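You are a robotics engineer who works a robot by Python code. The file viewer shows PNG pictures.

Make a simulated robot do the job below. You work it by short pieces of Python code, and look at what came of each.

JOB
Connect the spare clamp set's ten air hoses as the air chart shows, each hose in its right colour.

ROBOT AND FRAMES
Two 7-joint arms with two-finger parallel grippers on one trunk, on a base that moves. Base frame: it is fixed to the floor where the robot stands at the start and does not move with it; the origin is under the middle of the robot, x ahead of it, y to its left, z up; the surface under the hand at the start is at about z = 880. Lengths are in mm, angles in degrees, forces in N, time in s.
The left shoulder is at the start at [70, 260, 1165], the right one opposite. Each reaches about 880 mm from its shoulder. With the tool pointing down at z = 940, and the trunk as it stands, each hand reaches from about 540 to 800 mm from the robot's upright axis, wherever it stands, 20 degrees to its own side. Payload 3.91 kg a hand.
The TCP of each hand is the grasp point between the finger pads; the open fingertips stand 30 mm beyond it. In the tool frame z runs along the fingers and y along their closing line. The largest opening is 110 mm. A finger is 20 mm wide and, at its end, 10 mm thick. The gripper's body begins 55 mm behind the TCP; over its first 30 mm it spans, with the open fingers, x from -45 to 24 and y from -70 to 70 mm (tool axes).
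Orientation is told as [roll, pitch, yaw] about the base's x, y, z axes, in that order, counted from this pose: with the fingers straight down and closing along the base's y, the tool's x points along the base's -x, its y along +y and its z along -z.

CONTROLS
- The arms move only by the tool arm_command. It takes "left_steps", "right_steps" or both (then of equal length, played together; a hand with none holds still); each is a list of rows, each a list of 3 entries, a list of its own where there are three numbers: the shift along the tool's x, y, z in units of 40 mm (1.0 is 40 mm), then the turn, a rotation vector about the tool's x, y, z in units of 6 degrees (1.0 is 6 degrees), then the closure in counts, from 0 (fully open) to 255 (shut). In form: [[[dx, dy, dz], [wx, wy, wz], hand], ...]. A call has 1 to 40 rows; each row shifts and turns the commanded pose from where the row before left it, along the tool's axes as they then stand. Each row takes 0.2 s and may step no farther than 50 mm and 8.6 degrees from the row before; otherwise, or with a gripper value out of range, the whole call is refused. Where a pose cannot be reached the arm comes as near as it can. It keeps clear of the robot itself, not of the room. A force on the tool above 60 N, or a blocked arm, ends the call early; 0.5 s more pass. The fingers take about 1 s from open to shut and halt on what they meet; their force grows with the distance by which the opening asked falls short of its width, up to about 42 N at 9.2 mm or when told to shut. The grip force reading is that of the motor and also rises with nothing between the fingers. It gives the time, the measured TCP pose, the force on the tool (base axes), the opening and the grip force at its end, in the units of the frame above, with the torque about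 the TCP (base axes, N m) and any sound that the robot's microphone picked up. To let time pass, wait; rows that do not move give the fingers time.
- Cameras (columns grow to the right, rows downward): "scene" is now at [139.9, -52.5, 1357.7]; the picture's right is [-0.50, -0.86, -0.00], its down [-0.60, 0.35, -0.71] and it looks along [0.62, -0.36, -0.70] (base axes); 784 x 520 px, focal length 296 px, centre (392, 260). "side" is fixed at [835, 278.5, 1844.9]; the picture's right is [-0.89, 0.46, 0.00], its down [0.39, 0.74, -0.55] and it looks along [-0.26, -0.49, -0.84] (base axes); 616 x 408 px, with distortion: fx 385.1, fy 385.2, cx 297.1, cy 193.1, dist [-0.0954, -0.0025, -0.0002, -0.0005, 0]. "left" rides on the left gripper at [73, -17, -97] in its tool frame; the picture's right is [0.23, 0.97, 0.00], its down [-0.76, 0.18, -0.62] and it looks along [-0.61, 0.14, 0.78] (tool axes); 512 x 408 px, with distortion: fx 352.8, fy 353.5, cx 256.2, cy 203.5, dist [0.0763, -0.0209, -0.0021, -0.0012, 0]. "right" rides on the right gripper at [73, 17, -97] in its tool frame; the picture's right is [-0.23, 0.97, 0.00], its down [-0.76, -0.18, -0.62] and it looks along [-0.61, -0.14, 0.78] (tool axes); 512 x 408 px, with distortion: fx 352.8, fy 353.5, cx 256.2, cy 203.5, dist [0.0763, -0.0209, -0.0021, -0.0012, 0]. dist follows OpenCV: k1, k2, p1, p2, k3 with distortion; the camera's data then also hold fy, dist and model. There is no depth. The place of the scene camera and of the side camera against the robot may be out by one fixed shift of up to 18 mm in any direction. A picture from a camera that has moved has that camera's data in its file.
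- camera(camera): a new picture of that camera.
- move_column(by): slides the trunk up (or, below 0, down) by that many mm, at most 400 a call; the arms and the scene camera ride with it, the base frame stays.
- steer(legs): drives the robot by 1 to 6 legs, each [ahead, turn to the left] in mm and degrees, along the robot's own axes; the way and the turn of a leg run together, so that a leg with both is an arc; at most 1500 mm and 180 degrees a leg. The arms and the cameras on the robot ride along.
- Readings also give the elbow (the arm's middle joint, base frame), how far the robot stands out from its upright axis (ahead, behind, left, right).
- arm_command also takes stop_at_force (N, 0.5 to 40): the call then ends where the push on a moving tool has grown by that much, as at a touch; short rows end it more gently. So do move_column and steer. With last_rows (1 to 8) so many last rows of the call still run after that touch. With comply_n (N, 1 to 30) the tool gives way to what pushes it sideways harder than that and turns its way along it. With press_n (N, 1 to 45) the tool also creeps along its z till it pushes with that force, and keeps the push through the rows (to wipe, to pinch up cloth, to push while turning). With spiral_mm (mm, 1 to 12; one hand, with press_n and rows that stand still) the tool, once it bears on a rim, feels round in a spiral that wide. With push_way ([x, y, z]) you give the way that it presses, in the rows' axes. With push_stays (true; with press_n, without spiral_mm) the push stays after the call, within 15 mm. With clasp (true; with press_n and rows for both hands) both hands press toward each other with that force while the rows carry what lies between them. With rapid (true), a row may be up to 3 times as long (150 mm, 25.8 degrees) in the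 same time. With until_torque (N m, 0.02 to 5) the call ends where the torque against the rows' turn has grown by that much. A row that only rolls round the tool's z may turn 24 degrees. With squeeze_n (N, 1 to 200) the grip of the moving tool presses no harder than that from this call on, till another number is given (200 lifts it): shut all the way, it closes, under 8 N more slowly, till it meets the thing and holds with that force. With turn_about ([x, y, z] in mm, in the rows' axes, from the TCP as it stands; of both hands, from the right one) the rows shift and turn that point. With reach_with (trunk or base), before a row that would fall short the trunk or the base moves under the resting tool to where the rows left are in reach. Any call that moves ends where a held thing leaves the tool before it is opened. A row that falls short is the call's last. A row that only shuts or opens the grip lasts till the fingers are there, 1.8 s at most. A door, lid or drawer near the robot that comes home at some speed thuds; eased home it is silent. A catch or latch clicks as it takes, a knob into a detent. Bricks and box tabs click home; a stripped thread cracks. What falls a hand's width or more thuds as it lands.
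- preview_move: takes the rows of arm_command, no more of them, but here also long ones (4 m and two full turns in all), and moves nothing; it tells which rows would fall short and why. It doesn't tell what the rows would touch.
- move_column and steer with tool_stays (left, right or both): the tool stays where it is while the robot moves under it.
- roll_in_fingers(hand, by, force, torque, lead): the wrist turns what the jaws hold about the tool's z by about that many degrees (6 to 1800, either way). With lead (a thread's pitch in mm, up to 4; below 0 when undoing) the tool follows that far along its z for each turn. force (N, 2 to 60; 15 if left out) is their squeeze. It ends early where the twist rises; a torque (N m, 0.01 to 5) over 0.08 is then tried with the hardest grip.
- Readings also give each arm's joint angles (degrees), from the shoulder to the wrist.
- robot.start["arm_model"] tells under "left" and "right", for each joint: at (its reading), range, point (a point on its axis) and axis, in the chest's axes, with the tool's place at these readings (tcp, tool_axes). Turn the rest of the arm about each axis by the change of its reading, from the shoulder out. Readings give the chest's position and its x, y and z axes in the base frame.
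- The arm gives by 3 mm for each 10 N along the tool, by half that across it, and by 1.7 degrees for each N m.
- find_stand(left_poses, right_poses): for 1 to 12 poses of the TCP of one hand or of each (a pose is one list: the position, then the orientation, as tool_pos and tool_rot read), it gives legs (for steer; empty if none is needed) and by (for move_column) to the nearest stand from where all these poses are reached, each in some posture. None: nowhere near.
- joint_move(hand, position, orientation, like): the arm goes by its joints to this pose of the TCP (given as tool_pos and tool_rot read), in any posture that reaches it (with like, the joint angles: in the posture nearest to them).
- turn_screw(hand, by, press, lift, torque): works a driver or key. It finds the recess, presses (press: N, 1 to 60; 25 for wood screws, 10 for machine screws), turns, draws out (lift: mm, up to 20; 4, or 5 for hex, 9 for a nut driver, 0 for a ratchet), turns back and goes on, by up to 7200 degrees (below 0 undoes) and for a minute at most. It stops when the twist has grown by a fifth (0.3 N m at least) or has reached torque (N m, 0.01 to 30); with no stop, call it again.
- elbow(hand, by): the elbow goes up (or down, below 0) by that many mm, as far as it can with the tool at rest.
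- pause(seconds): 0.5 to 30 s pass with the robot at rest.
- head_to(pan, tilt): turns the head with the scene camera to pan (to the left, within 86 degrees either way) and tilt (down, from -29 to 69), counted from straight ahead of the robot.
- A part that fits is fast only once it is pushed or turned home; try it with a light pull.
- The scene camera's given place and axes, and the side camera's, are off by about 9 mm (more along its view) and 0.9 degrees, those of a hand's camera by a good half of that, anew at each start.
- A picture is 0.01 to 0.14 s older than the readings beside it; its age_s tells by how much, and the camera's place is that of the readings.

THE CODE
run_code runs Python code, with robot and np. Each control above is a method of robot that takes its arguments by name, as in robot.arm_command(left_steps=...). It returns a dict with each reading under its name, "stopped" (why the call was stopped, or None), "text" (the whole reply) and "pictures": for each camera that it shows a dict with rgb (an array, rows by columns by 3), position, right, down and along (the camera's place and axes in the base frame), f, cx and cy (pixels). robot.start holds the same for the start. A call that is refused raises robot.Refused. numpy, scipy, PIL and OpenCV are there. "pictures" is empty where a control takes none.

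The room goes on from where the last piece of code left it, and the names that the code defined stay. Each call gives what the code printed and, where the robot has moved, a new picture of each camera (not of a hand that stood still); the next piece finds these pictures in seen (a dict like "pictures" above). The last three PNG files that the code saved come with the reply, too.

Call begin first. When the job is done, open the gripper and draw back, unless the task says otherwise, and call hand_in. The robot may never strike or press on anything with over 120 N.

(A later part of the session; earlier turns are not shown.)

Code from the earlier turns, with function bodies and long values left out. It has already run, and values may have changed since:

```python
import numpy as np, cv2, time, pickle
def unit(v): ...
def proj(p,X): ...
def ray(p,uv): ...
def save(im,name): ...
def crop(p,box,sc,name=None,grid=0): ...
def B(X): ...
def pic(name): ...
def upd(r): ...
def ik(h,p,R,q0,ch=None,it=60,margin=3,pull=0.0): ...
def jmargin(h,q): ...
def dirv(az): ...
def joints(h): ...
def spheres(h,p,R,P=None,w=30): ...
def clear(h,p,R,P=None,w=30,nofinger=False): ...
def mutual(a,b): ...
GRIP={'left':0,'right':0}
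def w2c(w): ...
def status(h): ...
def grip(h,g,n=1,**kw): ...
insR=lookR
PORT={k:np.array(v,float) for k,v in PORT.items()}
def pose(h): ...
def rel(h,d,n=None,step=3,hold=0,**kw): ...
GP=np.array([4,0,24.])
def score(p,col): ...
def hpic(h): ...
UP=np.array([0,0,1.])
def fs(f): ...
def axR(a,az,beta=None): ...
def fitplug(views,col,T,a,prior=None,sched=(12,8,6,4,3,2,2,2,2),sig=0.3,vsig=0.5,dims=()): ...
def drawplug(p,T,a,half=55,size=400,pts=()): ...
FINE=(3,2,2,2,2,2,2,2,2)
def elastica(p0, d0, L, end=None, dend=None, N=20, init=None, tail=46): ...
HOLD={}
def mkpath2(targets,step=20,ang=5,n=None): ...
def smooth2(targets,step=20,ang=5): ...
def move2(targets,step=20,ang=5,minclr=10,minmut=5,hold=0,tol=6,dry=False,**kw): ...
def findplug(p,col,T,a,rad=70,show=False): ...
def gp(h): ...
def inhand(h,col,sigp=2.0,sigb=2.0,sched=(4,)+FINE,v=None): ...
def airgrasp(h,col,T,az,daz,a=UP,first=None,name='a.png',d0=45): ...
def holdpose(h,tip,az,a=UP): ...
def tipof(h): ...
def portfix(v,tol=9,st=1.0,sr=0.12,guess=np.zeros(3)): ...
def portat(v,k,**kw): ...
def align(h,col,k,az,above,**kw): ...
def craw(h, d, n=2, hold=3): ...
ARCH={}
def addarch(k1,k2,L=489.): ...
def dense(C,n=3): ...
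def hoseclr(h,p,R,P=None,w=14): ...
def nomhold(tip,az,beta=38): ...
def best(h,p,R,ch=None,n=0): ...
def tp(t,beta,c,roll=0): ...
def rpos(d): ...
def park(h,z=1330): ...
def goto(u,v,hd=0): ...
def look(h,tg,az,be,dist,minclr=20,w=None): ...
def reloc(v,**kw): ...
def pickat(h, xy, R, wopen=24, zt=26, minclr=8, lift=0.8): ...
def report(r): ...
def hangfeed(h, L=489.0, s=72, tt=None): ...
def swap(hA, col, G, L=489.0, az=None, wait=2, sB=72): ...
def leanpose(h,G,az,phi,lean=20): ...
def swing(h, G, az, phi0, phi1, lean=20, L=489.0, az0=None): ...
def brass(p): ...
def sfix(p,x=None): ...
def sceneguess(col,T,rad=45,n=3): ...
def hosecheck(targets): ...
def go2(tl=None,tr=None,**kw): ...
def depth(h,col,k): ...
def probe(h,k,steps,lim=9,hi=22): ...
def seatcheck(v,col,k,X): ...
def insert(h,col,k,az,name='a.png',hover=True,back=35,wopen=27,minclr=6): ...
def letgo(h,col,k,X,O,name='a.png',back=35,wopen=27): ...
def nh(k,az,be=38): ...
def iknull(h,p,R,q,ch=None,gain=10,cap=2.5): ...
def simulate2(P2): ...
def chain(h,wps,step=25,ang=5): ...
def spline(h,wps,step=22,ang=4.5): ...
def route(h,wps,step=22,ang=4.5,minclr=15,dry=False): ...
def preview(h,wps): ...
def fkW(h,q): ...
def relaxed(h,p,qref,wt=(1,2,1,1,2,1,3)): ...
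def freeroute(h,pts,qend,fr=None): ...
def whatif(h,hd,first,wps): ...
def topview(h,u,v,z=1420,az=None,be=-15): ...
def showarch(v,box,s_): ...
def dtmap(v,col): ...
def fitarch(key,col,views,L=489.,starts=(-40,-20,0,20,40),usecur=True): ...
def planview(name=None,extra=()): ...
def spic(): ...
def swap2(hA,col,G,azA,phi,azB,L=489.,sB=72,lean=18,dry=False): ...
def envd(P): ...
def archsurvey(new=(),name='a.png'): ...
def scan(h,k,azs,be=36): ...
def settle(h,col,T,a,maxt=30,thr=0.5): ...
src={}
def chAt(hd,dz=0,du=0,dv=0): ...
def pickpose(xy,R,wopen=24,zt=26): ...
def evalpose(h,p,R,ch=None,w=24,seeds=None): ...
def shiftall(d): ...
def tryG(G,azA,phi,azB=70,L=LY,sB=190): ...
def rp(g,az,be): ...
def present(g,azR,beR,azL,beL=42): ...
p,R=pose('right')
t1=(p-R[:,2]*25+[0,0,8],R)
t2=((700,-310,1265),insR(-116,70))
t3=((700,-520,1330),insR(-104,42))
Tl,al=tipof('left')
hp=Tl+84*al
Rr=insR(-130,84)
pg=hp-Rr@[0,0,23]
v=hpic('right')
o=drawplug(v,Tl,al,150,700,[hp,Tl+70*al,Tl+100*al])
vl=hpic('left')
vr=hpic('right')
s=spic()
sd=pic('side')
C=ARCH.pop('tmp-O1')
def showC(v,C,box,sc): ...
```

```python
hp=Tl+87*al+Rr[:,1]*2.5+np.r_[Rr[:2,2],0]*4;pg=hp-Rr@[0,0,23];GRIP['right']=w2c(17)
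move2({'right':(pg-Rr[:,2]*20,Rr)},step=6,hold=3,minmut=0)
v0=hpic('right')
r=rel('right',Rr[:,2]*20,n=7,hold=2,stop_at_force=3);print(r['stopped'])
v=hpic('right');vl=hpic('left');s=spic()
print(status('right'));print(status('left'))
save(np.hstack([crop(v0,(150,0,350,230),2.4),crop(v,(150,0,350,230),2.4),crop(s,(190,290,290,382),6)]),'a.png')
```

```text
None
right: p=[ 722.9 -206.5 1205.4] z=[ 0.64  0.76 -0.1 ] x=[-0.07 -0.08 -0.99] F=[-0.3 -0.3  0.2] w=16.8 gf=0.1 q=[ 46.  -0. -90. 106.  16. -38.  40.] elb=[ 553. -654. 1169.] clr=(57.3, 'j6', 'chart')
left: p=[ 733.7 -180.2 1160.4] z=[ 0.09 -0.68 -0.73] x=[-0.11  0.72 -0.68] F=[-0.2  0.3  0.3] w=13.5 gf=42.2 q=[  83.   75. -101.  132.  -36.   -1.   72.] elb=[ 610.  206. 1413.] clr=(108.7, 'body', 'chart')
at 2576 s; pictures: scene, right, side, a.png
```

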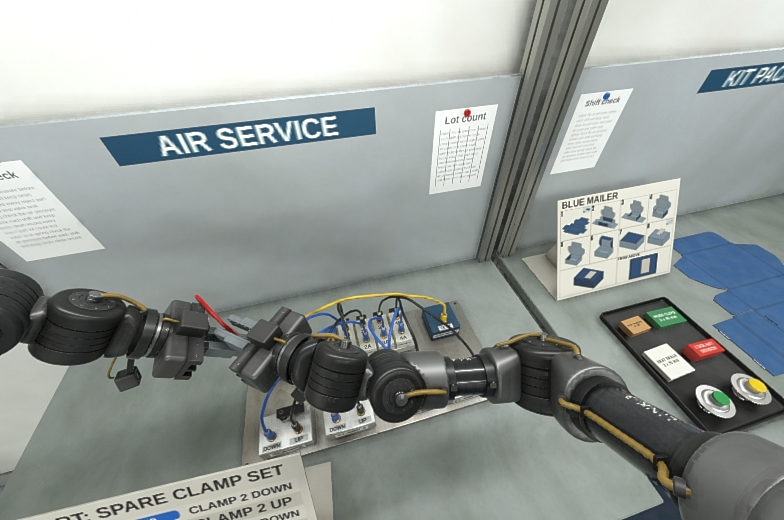

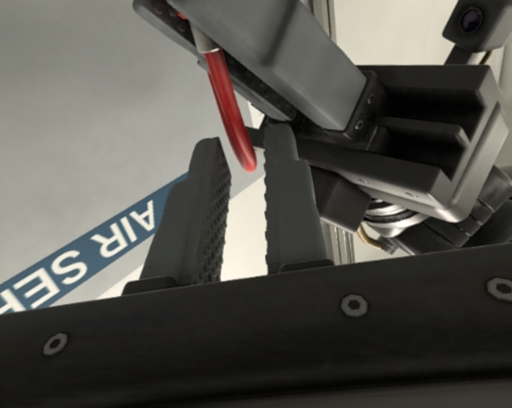

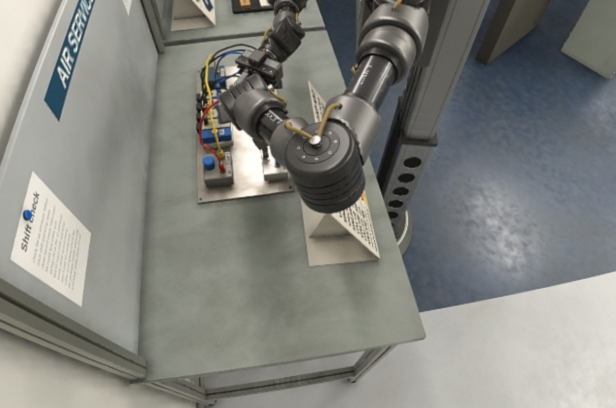

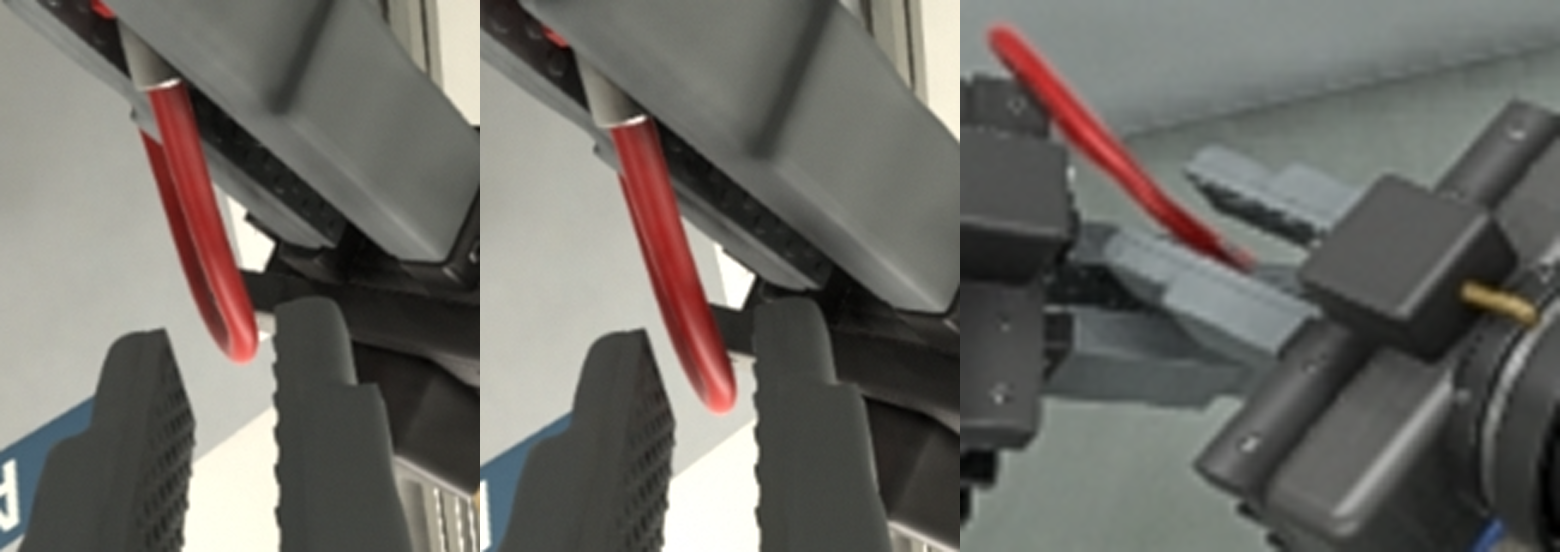

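```python
def apex(v):
    m=score(v,'red')>0.45;m[:, :200]=0;m[:,300:]=0;m[230:]=0;ys,xs=np.where(m);j=ys>=ys.max()-1;return np.array([xs[j].mean(),ys.max()+0.5])
p,R=pose('right');VV=[vr,v0,v];A_=[]
for w_ in VV:
    uv=apex(w_);d=R.T@ray(w_,uv)[0];c=R.T@(w_['position']-p);A_.append((c,d));print(uv,c.round(1),'x at z=20,30,40,60,80:',[(round(c[0]+d[0]/d[2]*(z_-c[2]),1)) for z_ in (20,30,40,60,80)])
print('plug axis in right tool',[(R.T@(Tl+s_*al-p)).round(1).tolist() for s_ in (46,77,87,97)])
# hose thickness along the near leg tells its distance
m=score(v,'red')
for y in (60,80,100,120,140,155): print(y,round(float(m[y,190:270].sum()),1),(R.T@ray(v,(float((m[y,190:270]*np.arange(190,270)).sum()/m[y,190:270].sum()),y))[0]).round(3))
```

```text
[254.  132.5] [  72.2   19.2 -136.6] x at z=20,30,40,60,80: [np.float64(-5.7), np.float64(-10.7), np.float64(-15.7), np.float64(-25.6), np.float64(-35.6)]
[250.5 149.5] [  72.3   21.5 -117.9] x at z=20,30,40,60,80: [np.float64(-4.0), np.float64(-9.5), np.float64(-15.1), np.float64(-26.1), np.float64(-37.2)]
[249.5 169.5] [ 72.3  21.4 -97.9] x at z=20,30,40,60,80: [np.float64(-1.6), np.float64(-7.8), np.float64(-14.1), np.float64(-26.6), np.float64(-39.2)]
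plug axis in right tool [[41.3, -2.2, 23.4], [10.5, -2.4, 20.1], [0.6, -2.5, 19.1], [-9.4, -2.6, 18.0]]
60 14.4 [-0.25 -0.17  0.95]
80 17.5 [-0.3  -0.17  0.94]
100 16.3 [-0.35 -0.17  0.92]
120 18.7 [-0.4  -0.16  0.9 ]
140 16.5 [-0.45 -0.15  0.88]
155 9.1 [-0.49 -0.14  0.86]
at 2576 s; pictures: none, as the robot has not moved
```

```python
rel('right',-Rr[:,2]*45+[0,0,8],n=6);GRIP['right']=w2c(30)
Rr=insR(-92,74);hp=Tl+86*al+dirv(50)*11;pg=hp-Rr@[0,0,20]
t=(pg-Rr[:,2]*40,Rr)
go2(None,t,dry=True);go2(None,t,step=10,ang=3,hold=2)
print(hoseclr('right',pg,Rr,None,30),mutual(spheres('right',pg,Rr,None,30),spheres('left',*pose('left'),None,14)))
w1=hpic('right');save(drawplug(w1,Tl,al,150,700,[hp]),'a.png')
```

```text
hose clr right ((35, 'cam', '1B-C2U'), 22) / 24
{'right': {'err': 0.1, 'clr': (43.5, 'cam', 'chart', 0), 'jm': 28, 'q': array([ 71.,   6., -89.,  92., -20.,   9.,  67.]), 'elb': array([ 623., -709., 1308.])}, 'mut': (33.2, 'body', 'finger', 0)}
  hose clr right ((35, 'cam', '1B-C2U'), 22) / 24
[(41, 'cam', '1B-C2U'), (47, 'cam', '2B-C1U'), (53, 'cam', '1A-C2D')] (10.2, 'finger', 'finger')
at 2583 s; pictures: scene, right, side, a.png
```

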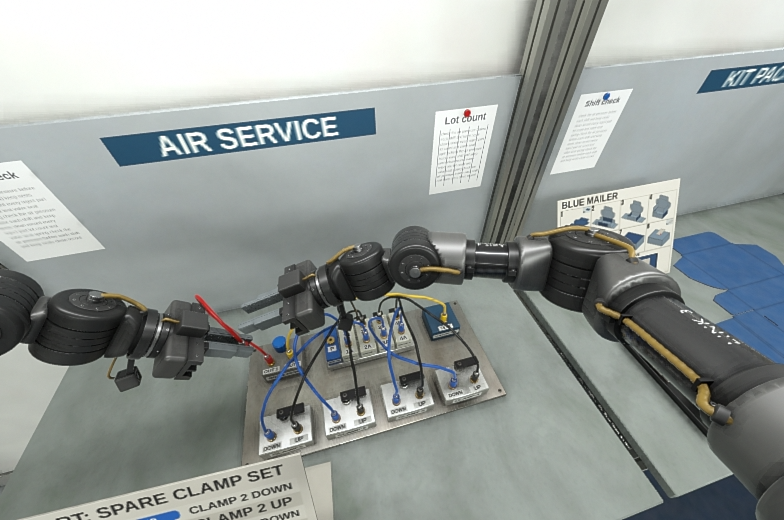

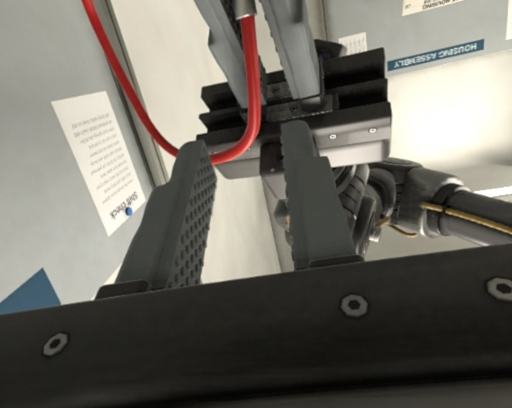

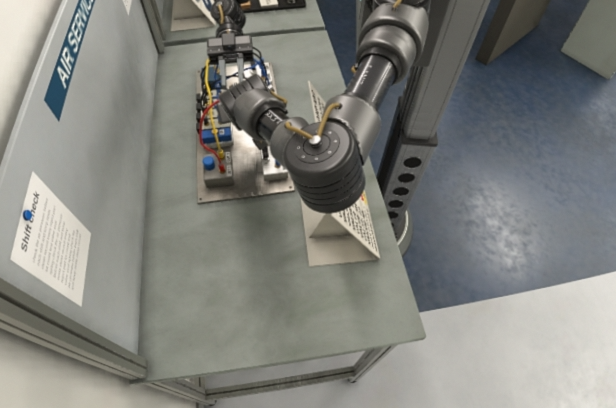

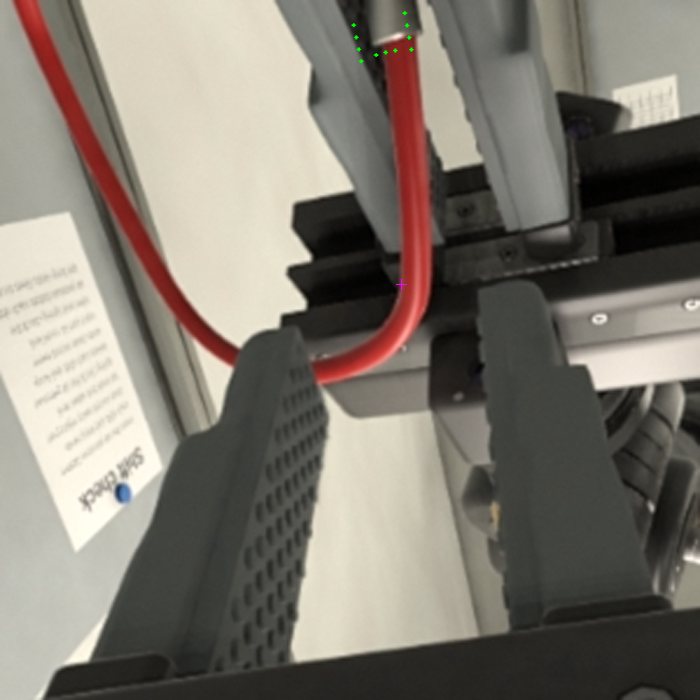

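```python
def cl(v,ys,x0,x1,pick=-1):
    m=score(v,'red');out=[]
    for y in ys:
        row=m[y,x0:x1]>0.3;xs=np.where(row)[0]
        if len(xs)==0: continue
        e=xs.max();b=e
        while b-1>=0 and row[b-1]: b-=1
        out.append((x0+e,x0+b,y))
    return np.array(out,float)
c1=cl(w1,range(22,140,10),225,275);c1=np.c_[(c1[:,0]+c1[:,1])/2,c1[:,2]]
c2=cl(v,range(54,166,2),190,270);c2=np.c_[c2[:,0]-np.interp(c2[:,2],[54,166],[8,6.5]),c2[:,2]]
def closest(pa,da,pb,db):
    n=np.cross(da,db);t_=np.linalg.solve(np.stack([da,-db,n],1),pb-pa);return pa+t_[0]*da,abs(t_[2])*np.linalg.norm(n)
H3=[]
for uv in c1:
    da=ray(w1,uv)[0];L_=[closest(w1['position'],da,v['position'],ray(v,u2)[0]) for u2 in c2];j=int(np.argmin([l[1] for l in L_]));H3.append(L_[j][0])
    print(uv,L_[j][0].round(1),round(L_[j][1],2),'rel to plug axis',(L_[j][0]-Tl).round(1),'in grasp frame',(Rr.T@(L_[j][0]-pg)).round(1))
```

```text
[246.5  22. ] [ 734.5 -192.5 1161.9] 0.03 rel to plug axis [-2.   0.6 46. ] in grasp frame [40.5  9.3 23.7]
[247.5  32. ] [ 735.  -191.3 1165.4] 0.09 rel to plug axis [-1.5  1.7 49.5] in grasp frame [36.8  8.8 23.8]
[249.  42.] [ 735.2 -191.6 1169.2] 0.06 rel to plug axis [-1.4  1.4 53.3] in grasp frame [33.3  8.6 22.5]
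[250.  52.] [ 735.7 -191.  1172.9] 0.26 rel to plug axis [-0.9  2.1 57. ] in grasp frame [29.5  8.2 22.1]
[251.5  62. ] [ 735.9 -190.9 1176.8] 0.06 rel to plug axis [-0.7  2.2 60.9] in grasp frame [25.7  8.  21.1]
[252.  72.] [ 736.6 -190.  1180.8] 0.1 rel to plug axis [ 0.1  3.  64.9] in grasp frame [21.7  7.3 20.9]
[253.5  82. ] [ 736.9 -189.5 1184.9] 0.06 rel to plug axis [ 0.4  3.6 69. ] in grasp frame [17.6  7.  20.3]
[254.  92.] [ 737.8 -187.6 1189.2] 0.37 rel to plug axis [ 1.3  5.4 73.3] in grasp frame [12.9  6.2 20.9]
[254. 102.] [ 739.  -186.  1193.6] 0.16 rel to plug axis [ 2.4  7.  77.8] in grasp frame [ 8.2  5.1 21.2]
[254.5 112. ] [ 739.8 -185.1 1198.2] 0.44 rel to plug axis [ 3.3  8.  82.3] in grasp frame [ 3.5  4.3 20.9]
[254.5 122. ] [ 740.9 -183.9 1202.9] 0.05 rel to plug axis [ 4.4  9.1 87.1] in grasp frame [-1.3  3.2 20.8]
[251.5 132. ] [ 743.8 -181.5 1207.8] 0.34 rel to plug axis [ 7.2 11.5 91.9] in grasp frame [-6.7  0.4 21.8]
at 2583 s; pictures: none, as the robot has not moved
```

```python
pg2=pg+Rr@[1.5,4.0,-1.5];GRIP['right']=w2c(24)
move2({'right':(pg2-Rr[:,2]*18,Rr)},step=6,hold=2,minmut=0)
r=rel('right',Rr[:,2]*18,n=6,hold=2,stop_at_force=3);print(r['stopped'])
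v0=hpic('right')
if not r['stopped']: grip('right',255,n=5)
v=hpic('right');vl=hpic('left');print(status('right'));print(status('left'))
save(np.hstack([crop(v0,(150,0,350,230),2.4),crop(v,(150,0,350,230),2.4),crop(vl,(170,50,370,280),2.4)]),'a.png')
```

```text
None
right: p=[ 739.8 -206.  1206.2] z=[ 0.03  0.96 -0.27] x=[-0.01 -0.27 -0.96] F=[-0.3  0.   1. ] w=4.7 gf=42.3 q=[ 69.   0. -90.  88. -19.   8.  66.] elb=[ 626. -674. 1298.] clr=(131.5, 'body', 'chart')
left: p=[ 733.7 -180.2 1160.4] z=[ 0.09 -0.68 -0.73] x=[-0.11  0.72 -0.68] F=[0.6 0.7 0.1] w=13.5 gf=41.9 q=[  83.   75. -101.  132.  -36.   -1.   72.] elb=[ 610.  206. 1413.] clr=(108.7, 'body', 'chart')
at 2589 s; pictures: scene, right, side, a.png
```

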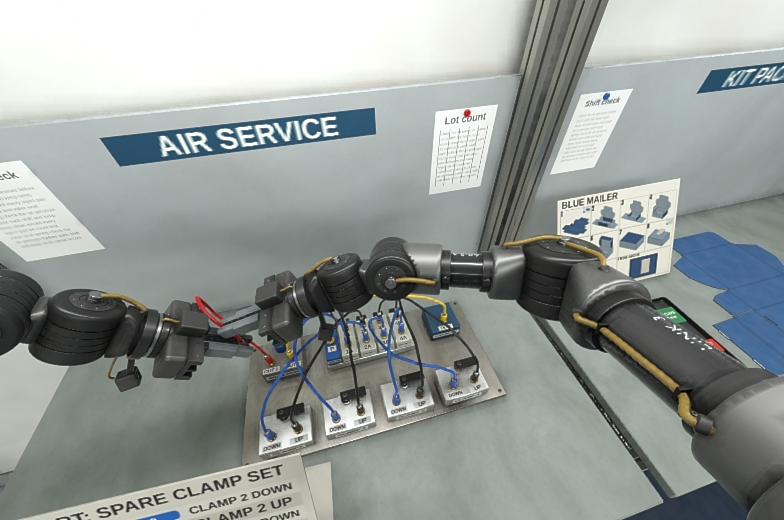

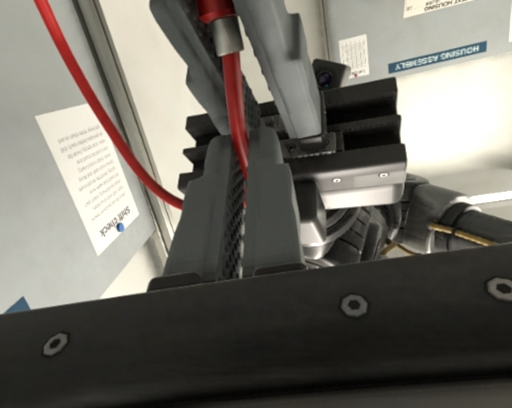

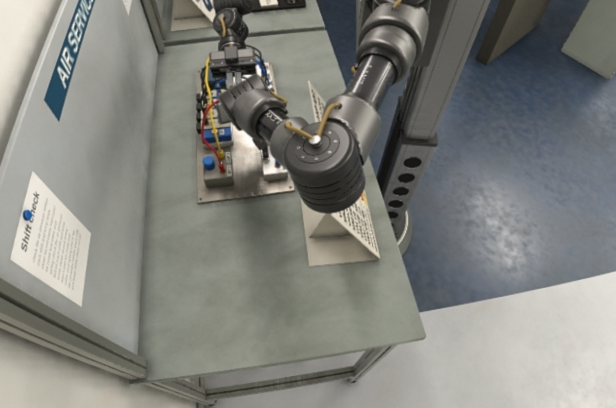

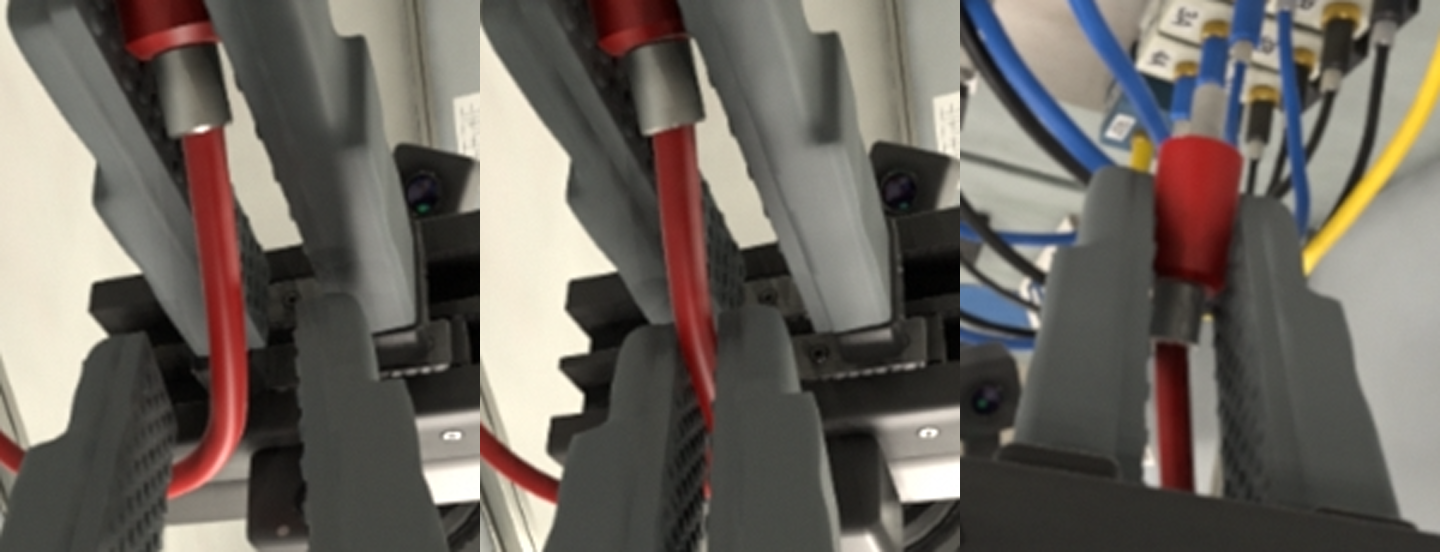

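```python
grip('left',w2c(30),n=4);HOLD.pop('left')
p,R=pose('left');move2({'left':(p-R[:,2]*30+[0,15,0],R)},step=6,minmut=0)
go2(((735,-30,1235),insR(92,42)),None)
pr,Rr=pose('right');Tb_t=Rr.T@(Tl-pr);print(Tb_t,status('right'))
def present2(g,azR,beR,L_):
    pr,Rr=rp(g,azR,beR);fer=pr+Rr@[41,3,24];T=fer-[0,0,46]
    C,u=elastica(PORT['O1']+[0,0,34],UP,347.,np.array(g,float)-10*Rr[:,0],Rr[:,0]);A=dense(C)
    qr,er,Pr=ik('right',pr,Rr,joints('right'),margin=1)
    print(g,azR,beR,'T',T.round(),'right jm',jmargin('right',qr).min().round(),hoseclr('right',pr,Rr,Pr,5)[0],'tipclr',min(round(np.linalg.norm(dense(B_)-T,axis=1).min()) for B_ in ARCH.values()))
    for az,d0,w,be in L_:
        R=axR(UP,az,be);p=T+24*UP-R@GP-R[:,2]*d0;q,e,P=ik('left',p,R,[100,22,-120,75,-45,45,40.],margin=1)
        S_=spheres('left',p,R,P,w);d=np.linalg.norm(S_[0][:,None]-A[None],axis=2).min(1)-S_[1]-3
        print(f"   az{az} d{d0}: jm{jmargin('left',q).min():.0f} e{e:.0f} red {d.min():.0f}/{S_[2][d.argmin()]} mut {mutual(S_,spheres('right',pr,Rr,Pr,5))} {hoseclr('left',p,R,P,w)[0]} {clear('left',p,R,P,w,True)}")
L_=((52,70,40,40),(42,35,34,41),(42,0,32,41))
present2((828,-325,1212),-115,76,L_);present2((835,-320,1210),-125,78,L_)
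```

```text
hose clr left ((105, 'finger', '2A-C1D'), 0) / 23
[83.35  3.63 37.15] right: p=[ 739.8 -206.  1206.2] z=[ 0.03  0.96 -0.27] x=[-0.01 -0.27 -0.96] F=[ 0.6 -0.8 -0.5] w=4.6 gf=42.0 q=[ 70.   0. -90.  88. -19.   8.  66.] elb=[ 626. -676. 1301.] clr=(131.5, 'body', 'chart')
(828, -325, 1212) -115 76 T [ 820. -334. 1127.] right jm 41.0 (23, 'cam', '4A-C3D') tipclr 25
   az52 d70: jm28 e0 red -4/finger mut (21.3, 'finger', 'finger') (95, 'finger', '1A-C2D') (58.3, 'j6', 'wall')
   az42 d35: jm24 e0 red 7/finger mut (13.2, 'finger', 'finger') (68, 'finger', '1A-C2D') (49.7, 'j6', 'wall')
   az42 d0: jm26 e0 red -15/body mut (13.0, 'finger', 'finger') (41, 'finger', 'O2-L') (66.8, 'j6', 'wall')
(835, -320, 1210) -125 78 T [ 827. -327. 1124.] right jm 40.0 (23, 'cam', '4A-C3D') tipclr 26
   az52 d70: jm27 e0 red -4/finger mut (23.3, 'finger', 'finger') (96, 'finger', '1A-C2D') (52.1, 'j6', 'wall')
   az42 d35: jm22 e0 red 7/finger mut (14.2, 'finger', 'finger') (68, 'finger', '1A-C2D') (43.5, 'j6', 'wall')
   az42 d0: jm25 e0 red -15/body mut (14.3, 'finger', 'finger') (39, 'finger', '1A-C2D') (60.5, 'j6', 'wall')
at 2596 s; pictures: scene, left, side
```

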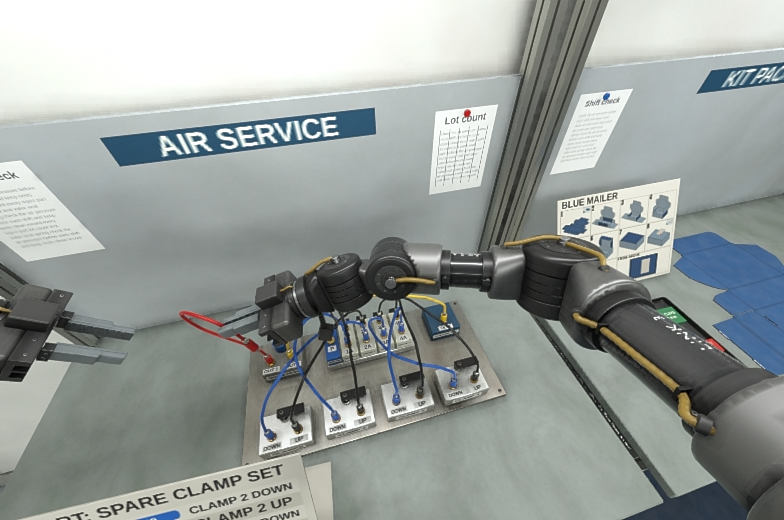

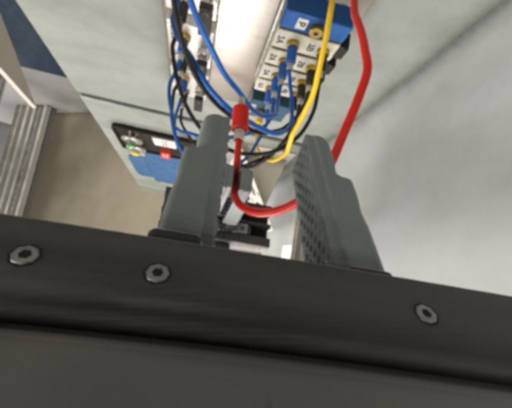

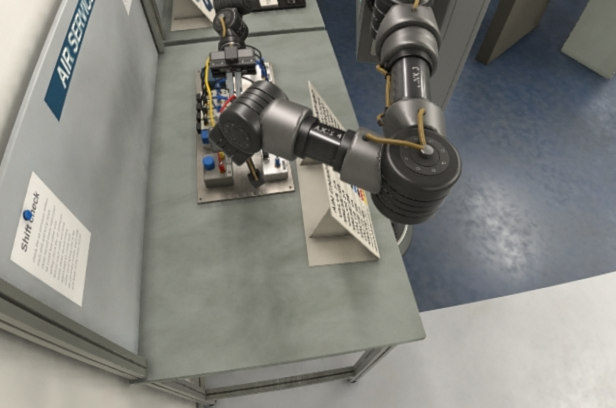

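```python
present2((852,-322,1212),-100,76,((52,70,40,40),(42,35,34,41),(42,0,32,41)))
go2(None,rp((805,-240,1222),-96,75),step=10)
go2(None,rp((852,-322,1212),-100,76),step=10,hold=2)
go2(((850,-10,1300),insR(72,40)),None)
s=spic();crop(s,(150,170,450,430),3.6,'a.png');sd=pic('side');crop(sd,(150,40,310,180),6,'b.png');print(status('right'))
```

```text
(852, -322, 1212) -100 76 T [ 847. -333. 1127.] right jm 35.0 (53, 'cam', '4A-C3D') tipclr 38
   az52 d70: jm25 e0 red 7/finger mut (21.1, 'finger', 'finger') (108, 'finger', '1A-C2D') (31.6, 'j6', 'wall')
   az42 d35: jm20 e0 red 18/finger mut (14.0, 'finger', 'finger') (80, 'finger', 'O2-L') (23.0, 'j6', 'wall')
   az42 d0: jm23 e0 red -13/body mut (13.6, 'finger', 'finger') (46, 'finger', 'O2-L') (40.0, 'j6', 'wall')
  hose clr right ((29, 'cam', '1B-C2U'), 7) / 16
  hose clr right ((40, 'cam', '1B-C2U'), 0) / 18
  hose clr left ((220, 'finger', '2A-C1D'), 0) / 24
right: p=[ 847.6 -346.9 1218.7] z=[ 0.17  0.96 -0.24] x=[-0.04 -0.24 -0.97] F=[-0.5  0.3 -0.3] w=4.6 gf=41.7 q=[ 72.  12. -87.  79. -19.  22.  65.] elb=[ 613. -755. 1322.] clr=(135.4, 'body', 'wall')
at 2607 s; pictures: scene, right, left, side, a.png, b.png
```

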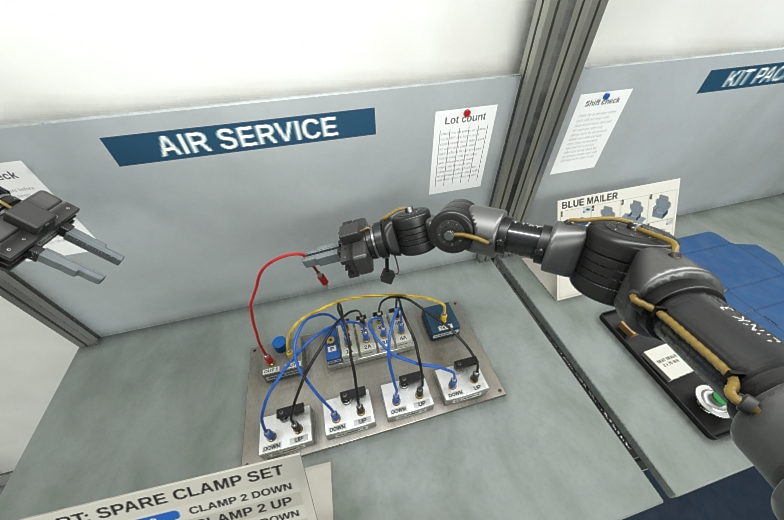

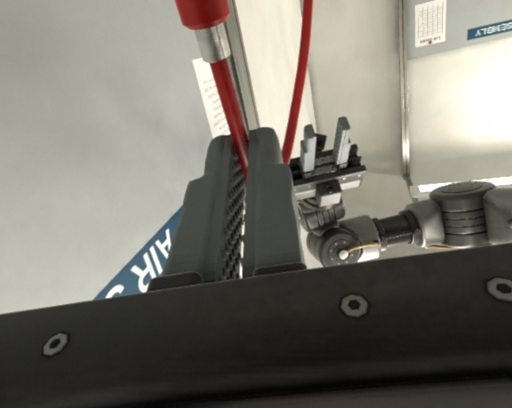

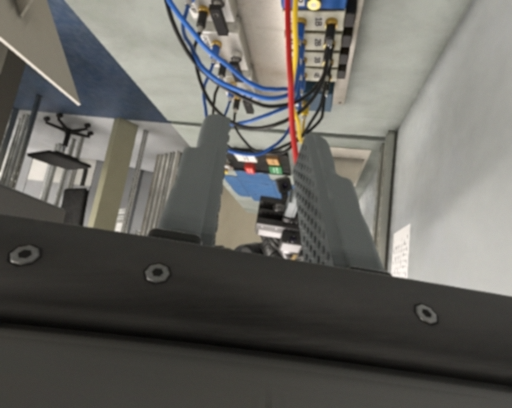

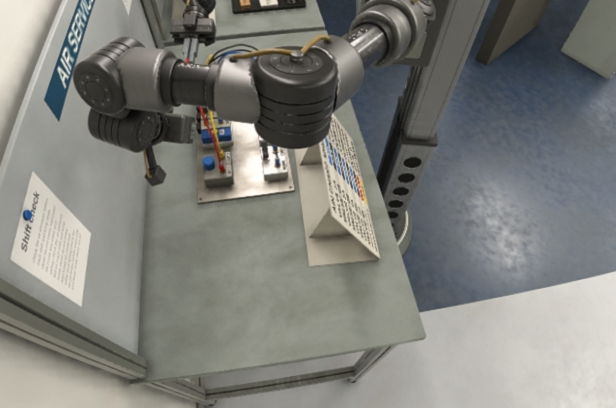

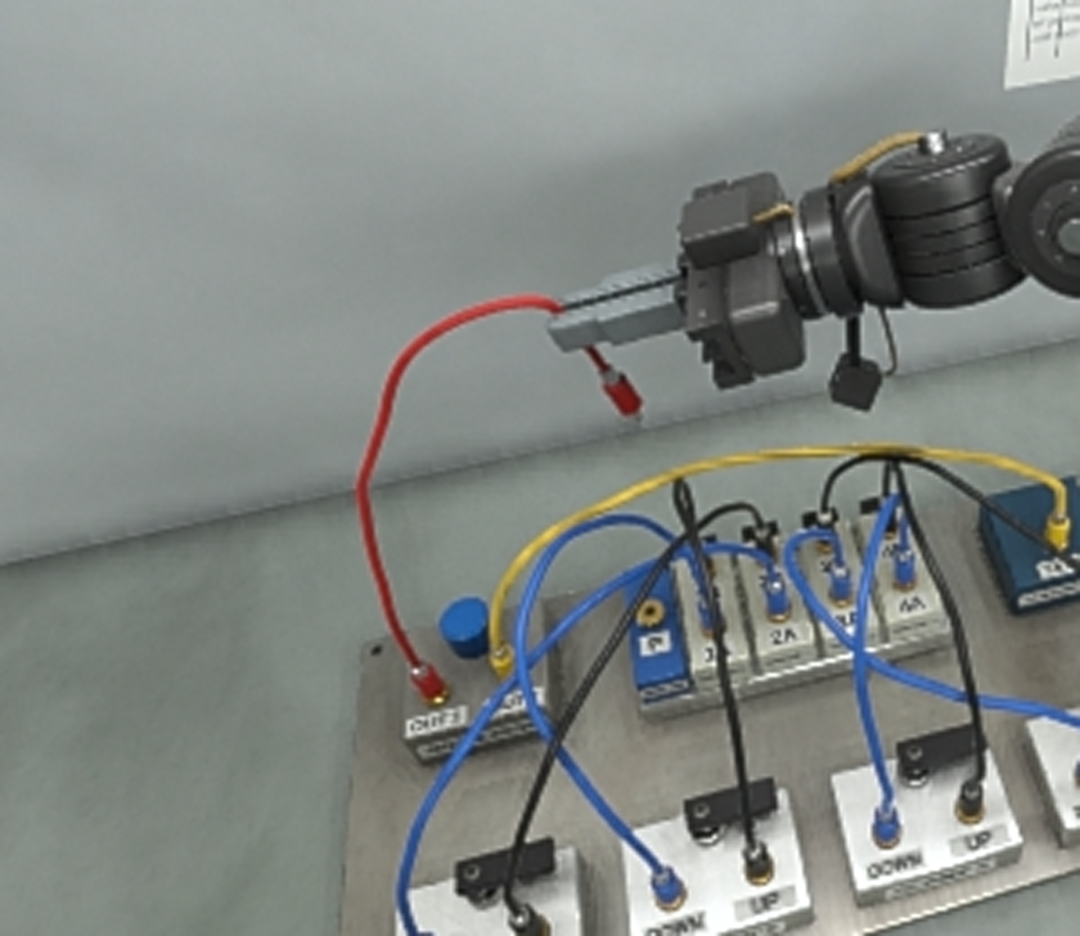

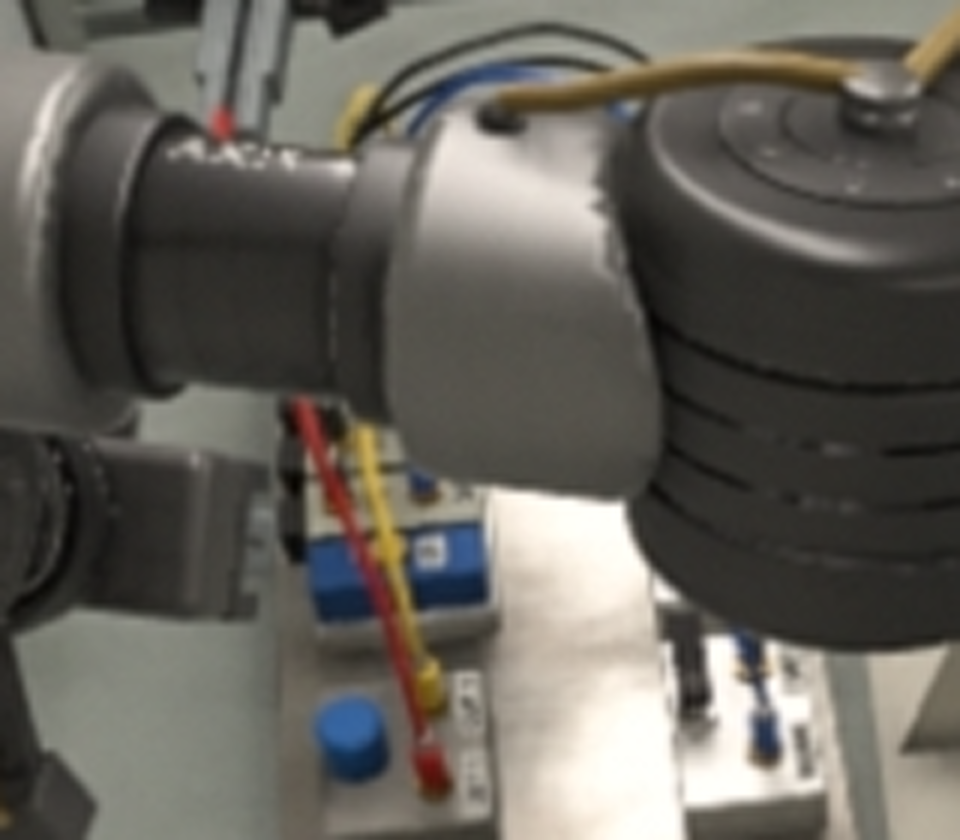

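```python
pr,Rr=pose('right');Tb=pr+Rr@[41,0,24]-[0,0,46];GRIP['left']=w2c(30)
R=axR(UP,54,40);t2=(Tb+24*UP-R@GP-R[:,2]*80+[8,0,0],R);t1=((895,-190,1295),insR(62,40))
print(chain('left',[t1,t2]))
go2(t1,None);go2(t2,None,step=10,hold=2)
v1,f1=settle('left','red',Tb,UP)
save(drawplug(v1,f1['T'],f1['a'],90,500),'b.png')
s=spic();crop(s,(200,170,420,370),4.6,'a.png');print(status('left'))
```

```text
{'left': {'err': 0.1, 'clr': (21.9, 'j6', 'wall', 12), 'jm': 5, 'q': array([ 103.,   32., -114.,   72.,  -58.,   53.,   29.]), 'elb': array([ 768.,  -19., 1493.])}, 'mut': (31.1, 'finger', 'finger', 12)}
  hose clr left ((199, 'finger', '1A-C2D'), 31) / 32
  hose clr left ((124, 'finger', '1A-C2D'), 20) / 21
  settled 1s spread 0.06 score 1.0 T=[ 834.5 -368.8 1113.9] a=[-0.03  0.1   0.99] n=[62] med=0.25 inl=0.87
left: p=[ 895.5 -282.1 1233.6] z=[-0.38 -0.52 -0.77] x=[ 0.45  0.62 -0.64] F=[-0.3 -0.3  0.4] w=30.2 gf=0.0 q=[ 102.   32. -112.   72.  -60.   52.   28.] elb=[ 768.  -20. 1487.] clr=(23.2, 'j6', 'wall')
at 2617 s; pictures: scene, left, side, b.png, a.png
```

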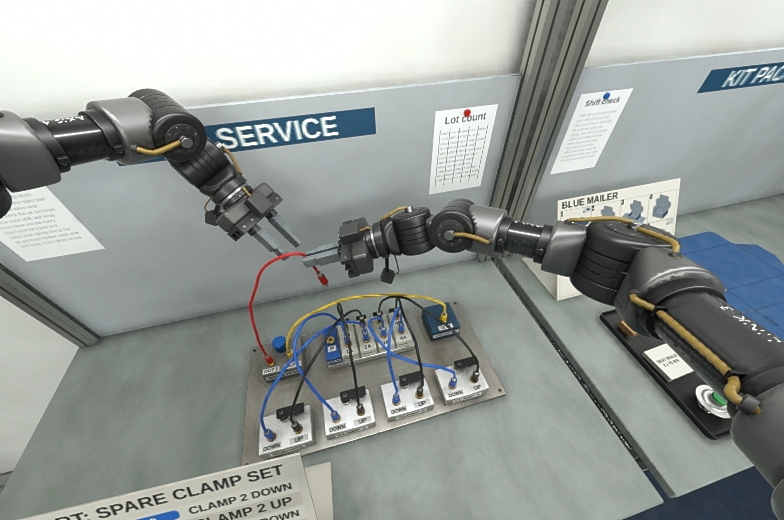

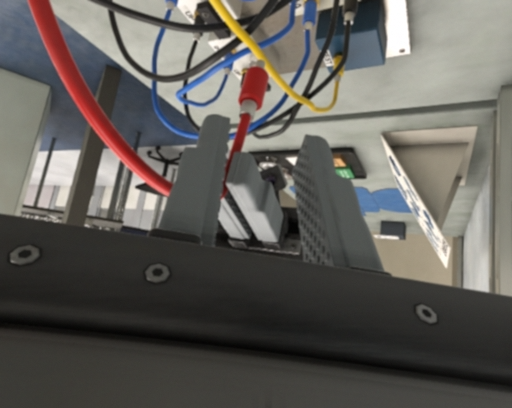

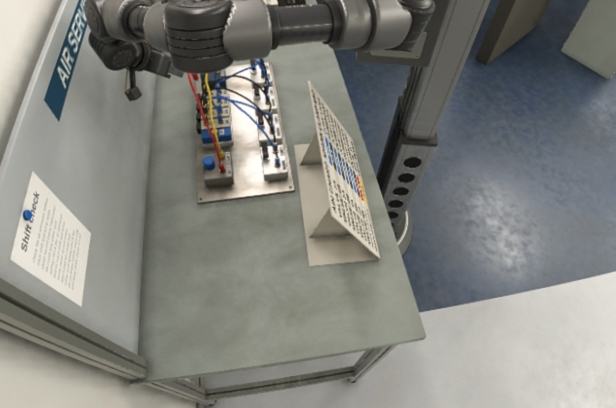

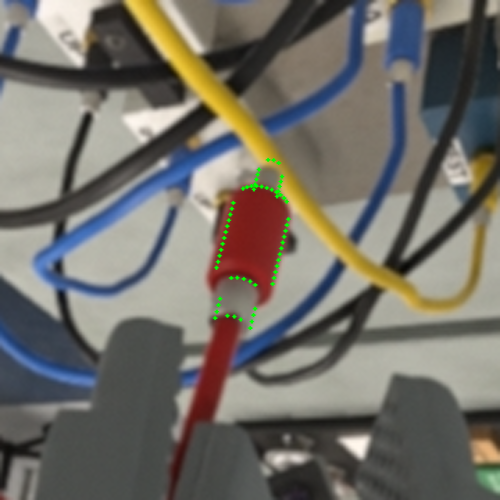

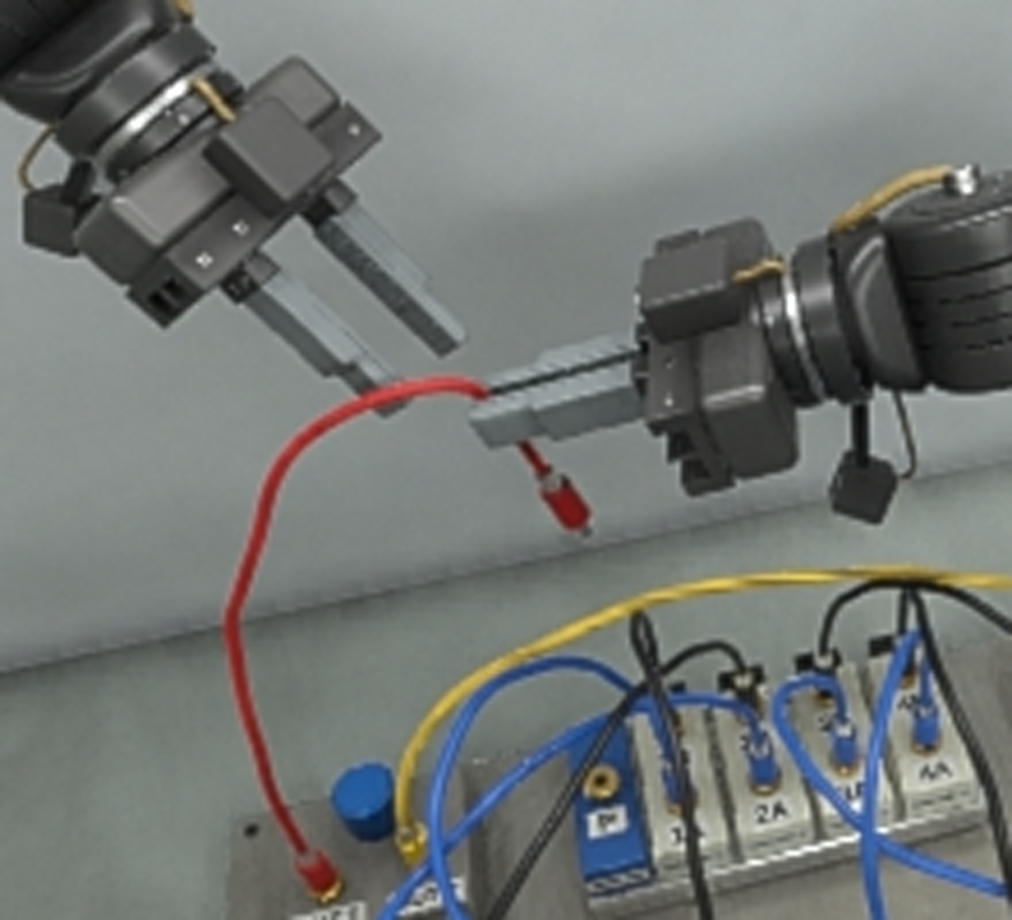

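```python
go2(None,rp((850,-324,1214),-100,87),step=6,ang=2,hold=2)
upd(robot.pause(seconds=4))
pr,Rr=pose('right');Tb=pr+Rr@[86,0,24]
v1=hpic('left');s=spic()
Ta,_=findplug(v1,'red',Tb,UP,rad=50);Ts,_=findplug(s,'red',Tb,UP,rad=15)
X,e=closest(v1['position'],unit(Ta+24*UP-v1['position']),s['position'],unit(Ts+24*UP-s['position']));print(Tb,X-24*UP,e)
f=fitplug([v1,s],'red',X-24*UP,UP,sched=(6,4,3,2,2,2),vsig=3);print(fs(f),f['D'].round(1))
save(np.hstack([drawplug(v1,f['T']+f['D'][0],f['a'],80,500),drawplug(s,f['T']+f['D'][1],f['a'],35,500)]),'a.png')
```

```text
hose clr right ((29, 'cam', 'O2-L'), 7) / 9
[ 848.91 -330.23 1128.27] [ 850.16 -330.83 1127.73] 3.7564222432343635
T=[ 847.9 -333.4 1128.6] a=[0.05 0.11 0.99] n=[60, 59] med=0.21 inl=0.9 [[-0.5 -2.5  0.1]
 [ 0.5  2.5 -0.1]]
at 2624 s; pictures: scene, right, side, a.png
```

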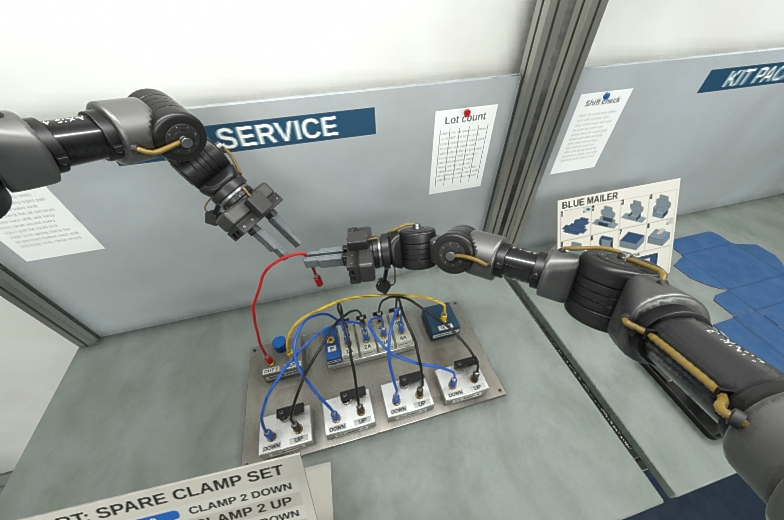

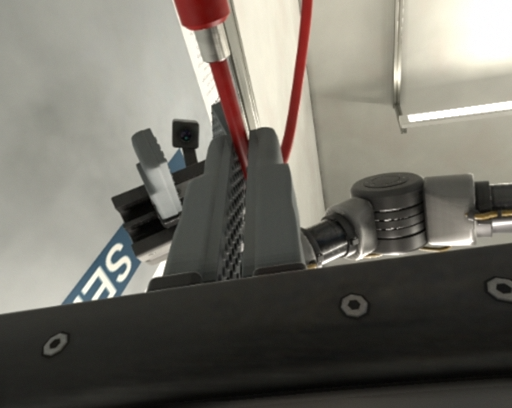

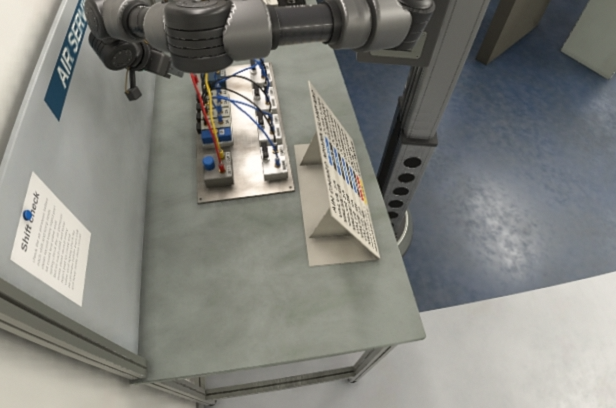

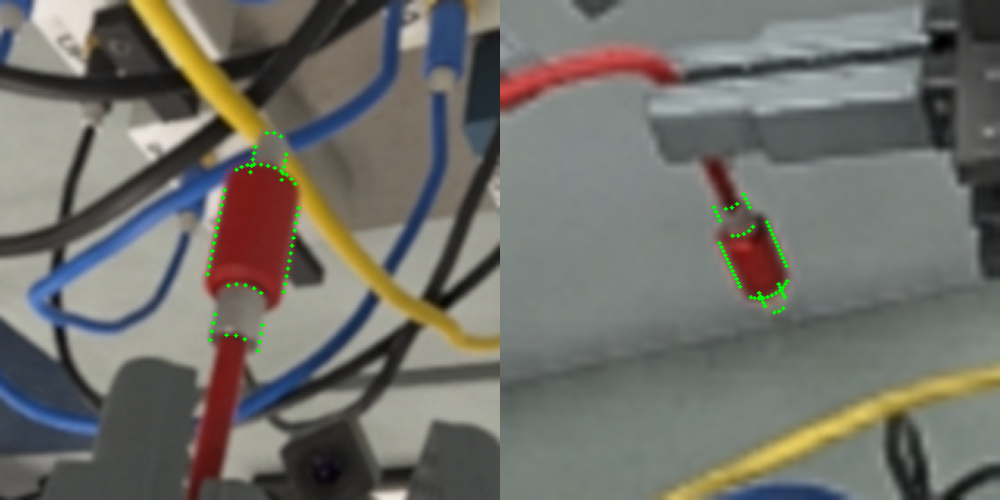

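```python
h='left';col='red';V=[v1]
T=f['T']+f['D'][0];a=f['a'];GRIP[h]=w2c(32)
R=axR(a,46,40);t=(T+24*a-R@gp(h)-R[:,2]*30,R)
print(chain('left',[t]))
move2({h:t},step=8,ang=3,hold=2,minmut=4,minclr=8);V.append(hpic(h))
T2,_=findplug(V[-1],col,T,a,rad=40)
f=fitplug(V,col,T,a,sched=(10,8,6,4)+FINE,vsig=0.7);print(fs(f),np.abs(f['D']).max().round(1))
save(np.hstack([drawplug(v,f['T']+d,f['a'],80,500) for v,d in zip(V,f['D'])]),'a.png')
R=axR(f['a'],45,40);G=f['T']+f['D'][-1]+24*f['a'];print(chain('left',[(G-R@gp(h),R)]))
s=spic();crop(s,(200,170,420,370),4.6,'b.png');print(status('left'))
```

```text
{'left': {'err': 0, 'clr': (23.2, 'j6', 'wall', 0), 'jm': 25, 'q': array([  96.,   30., -113.,   70.,  -56.,   56.,   20.]), 'elb': array([ 775.,  -35., 1456.])}, 'mut': (18.2, 'finger', 'finger', 2)}
T=[ 847.4 -336.9 1128. ] a=[0.03 0.1  0.99] n=[59, 58] med=0.12 inl=0.94 0.3
{'left': {'err': 0.3, 'clr': (33.4, 'j6', 'wall', 0), 'jm': 29, 'q': array([  93.,   29., -110.,   73.,  -55.,   51.,   22.]), 'elb': array([ 777.,  -40., 1441.])}, 'mut': (18.3, 'finger', 'finger', 0)}
left: p=[ 871.7 -305.8 1192.8] z=[-0.48 -0.54 -0.69] x=[ 0.5   0.48 -0.72] F=[ 0.1 -0.5 -0.8] w=32.2 gf=0.0 q=[  96.   30. -112.   71.  -56.   55.   21.] elb=[ 774.  -34. 1457.] clr=(27.3, 'j6', 'wall')
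at 2627 s; pictures: scene, left, side, a.png, b.png
```

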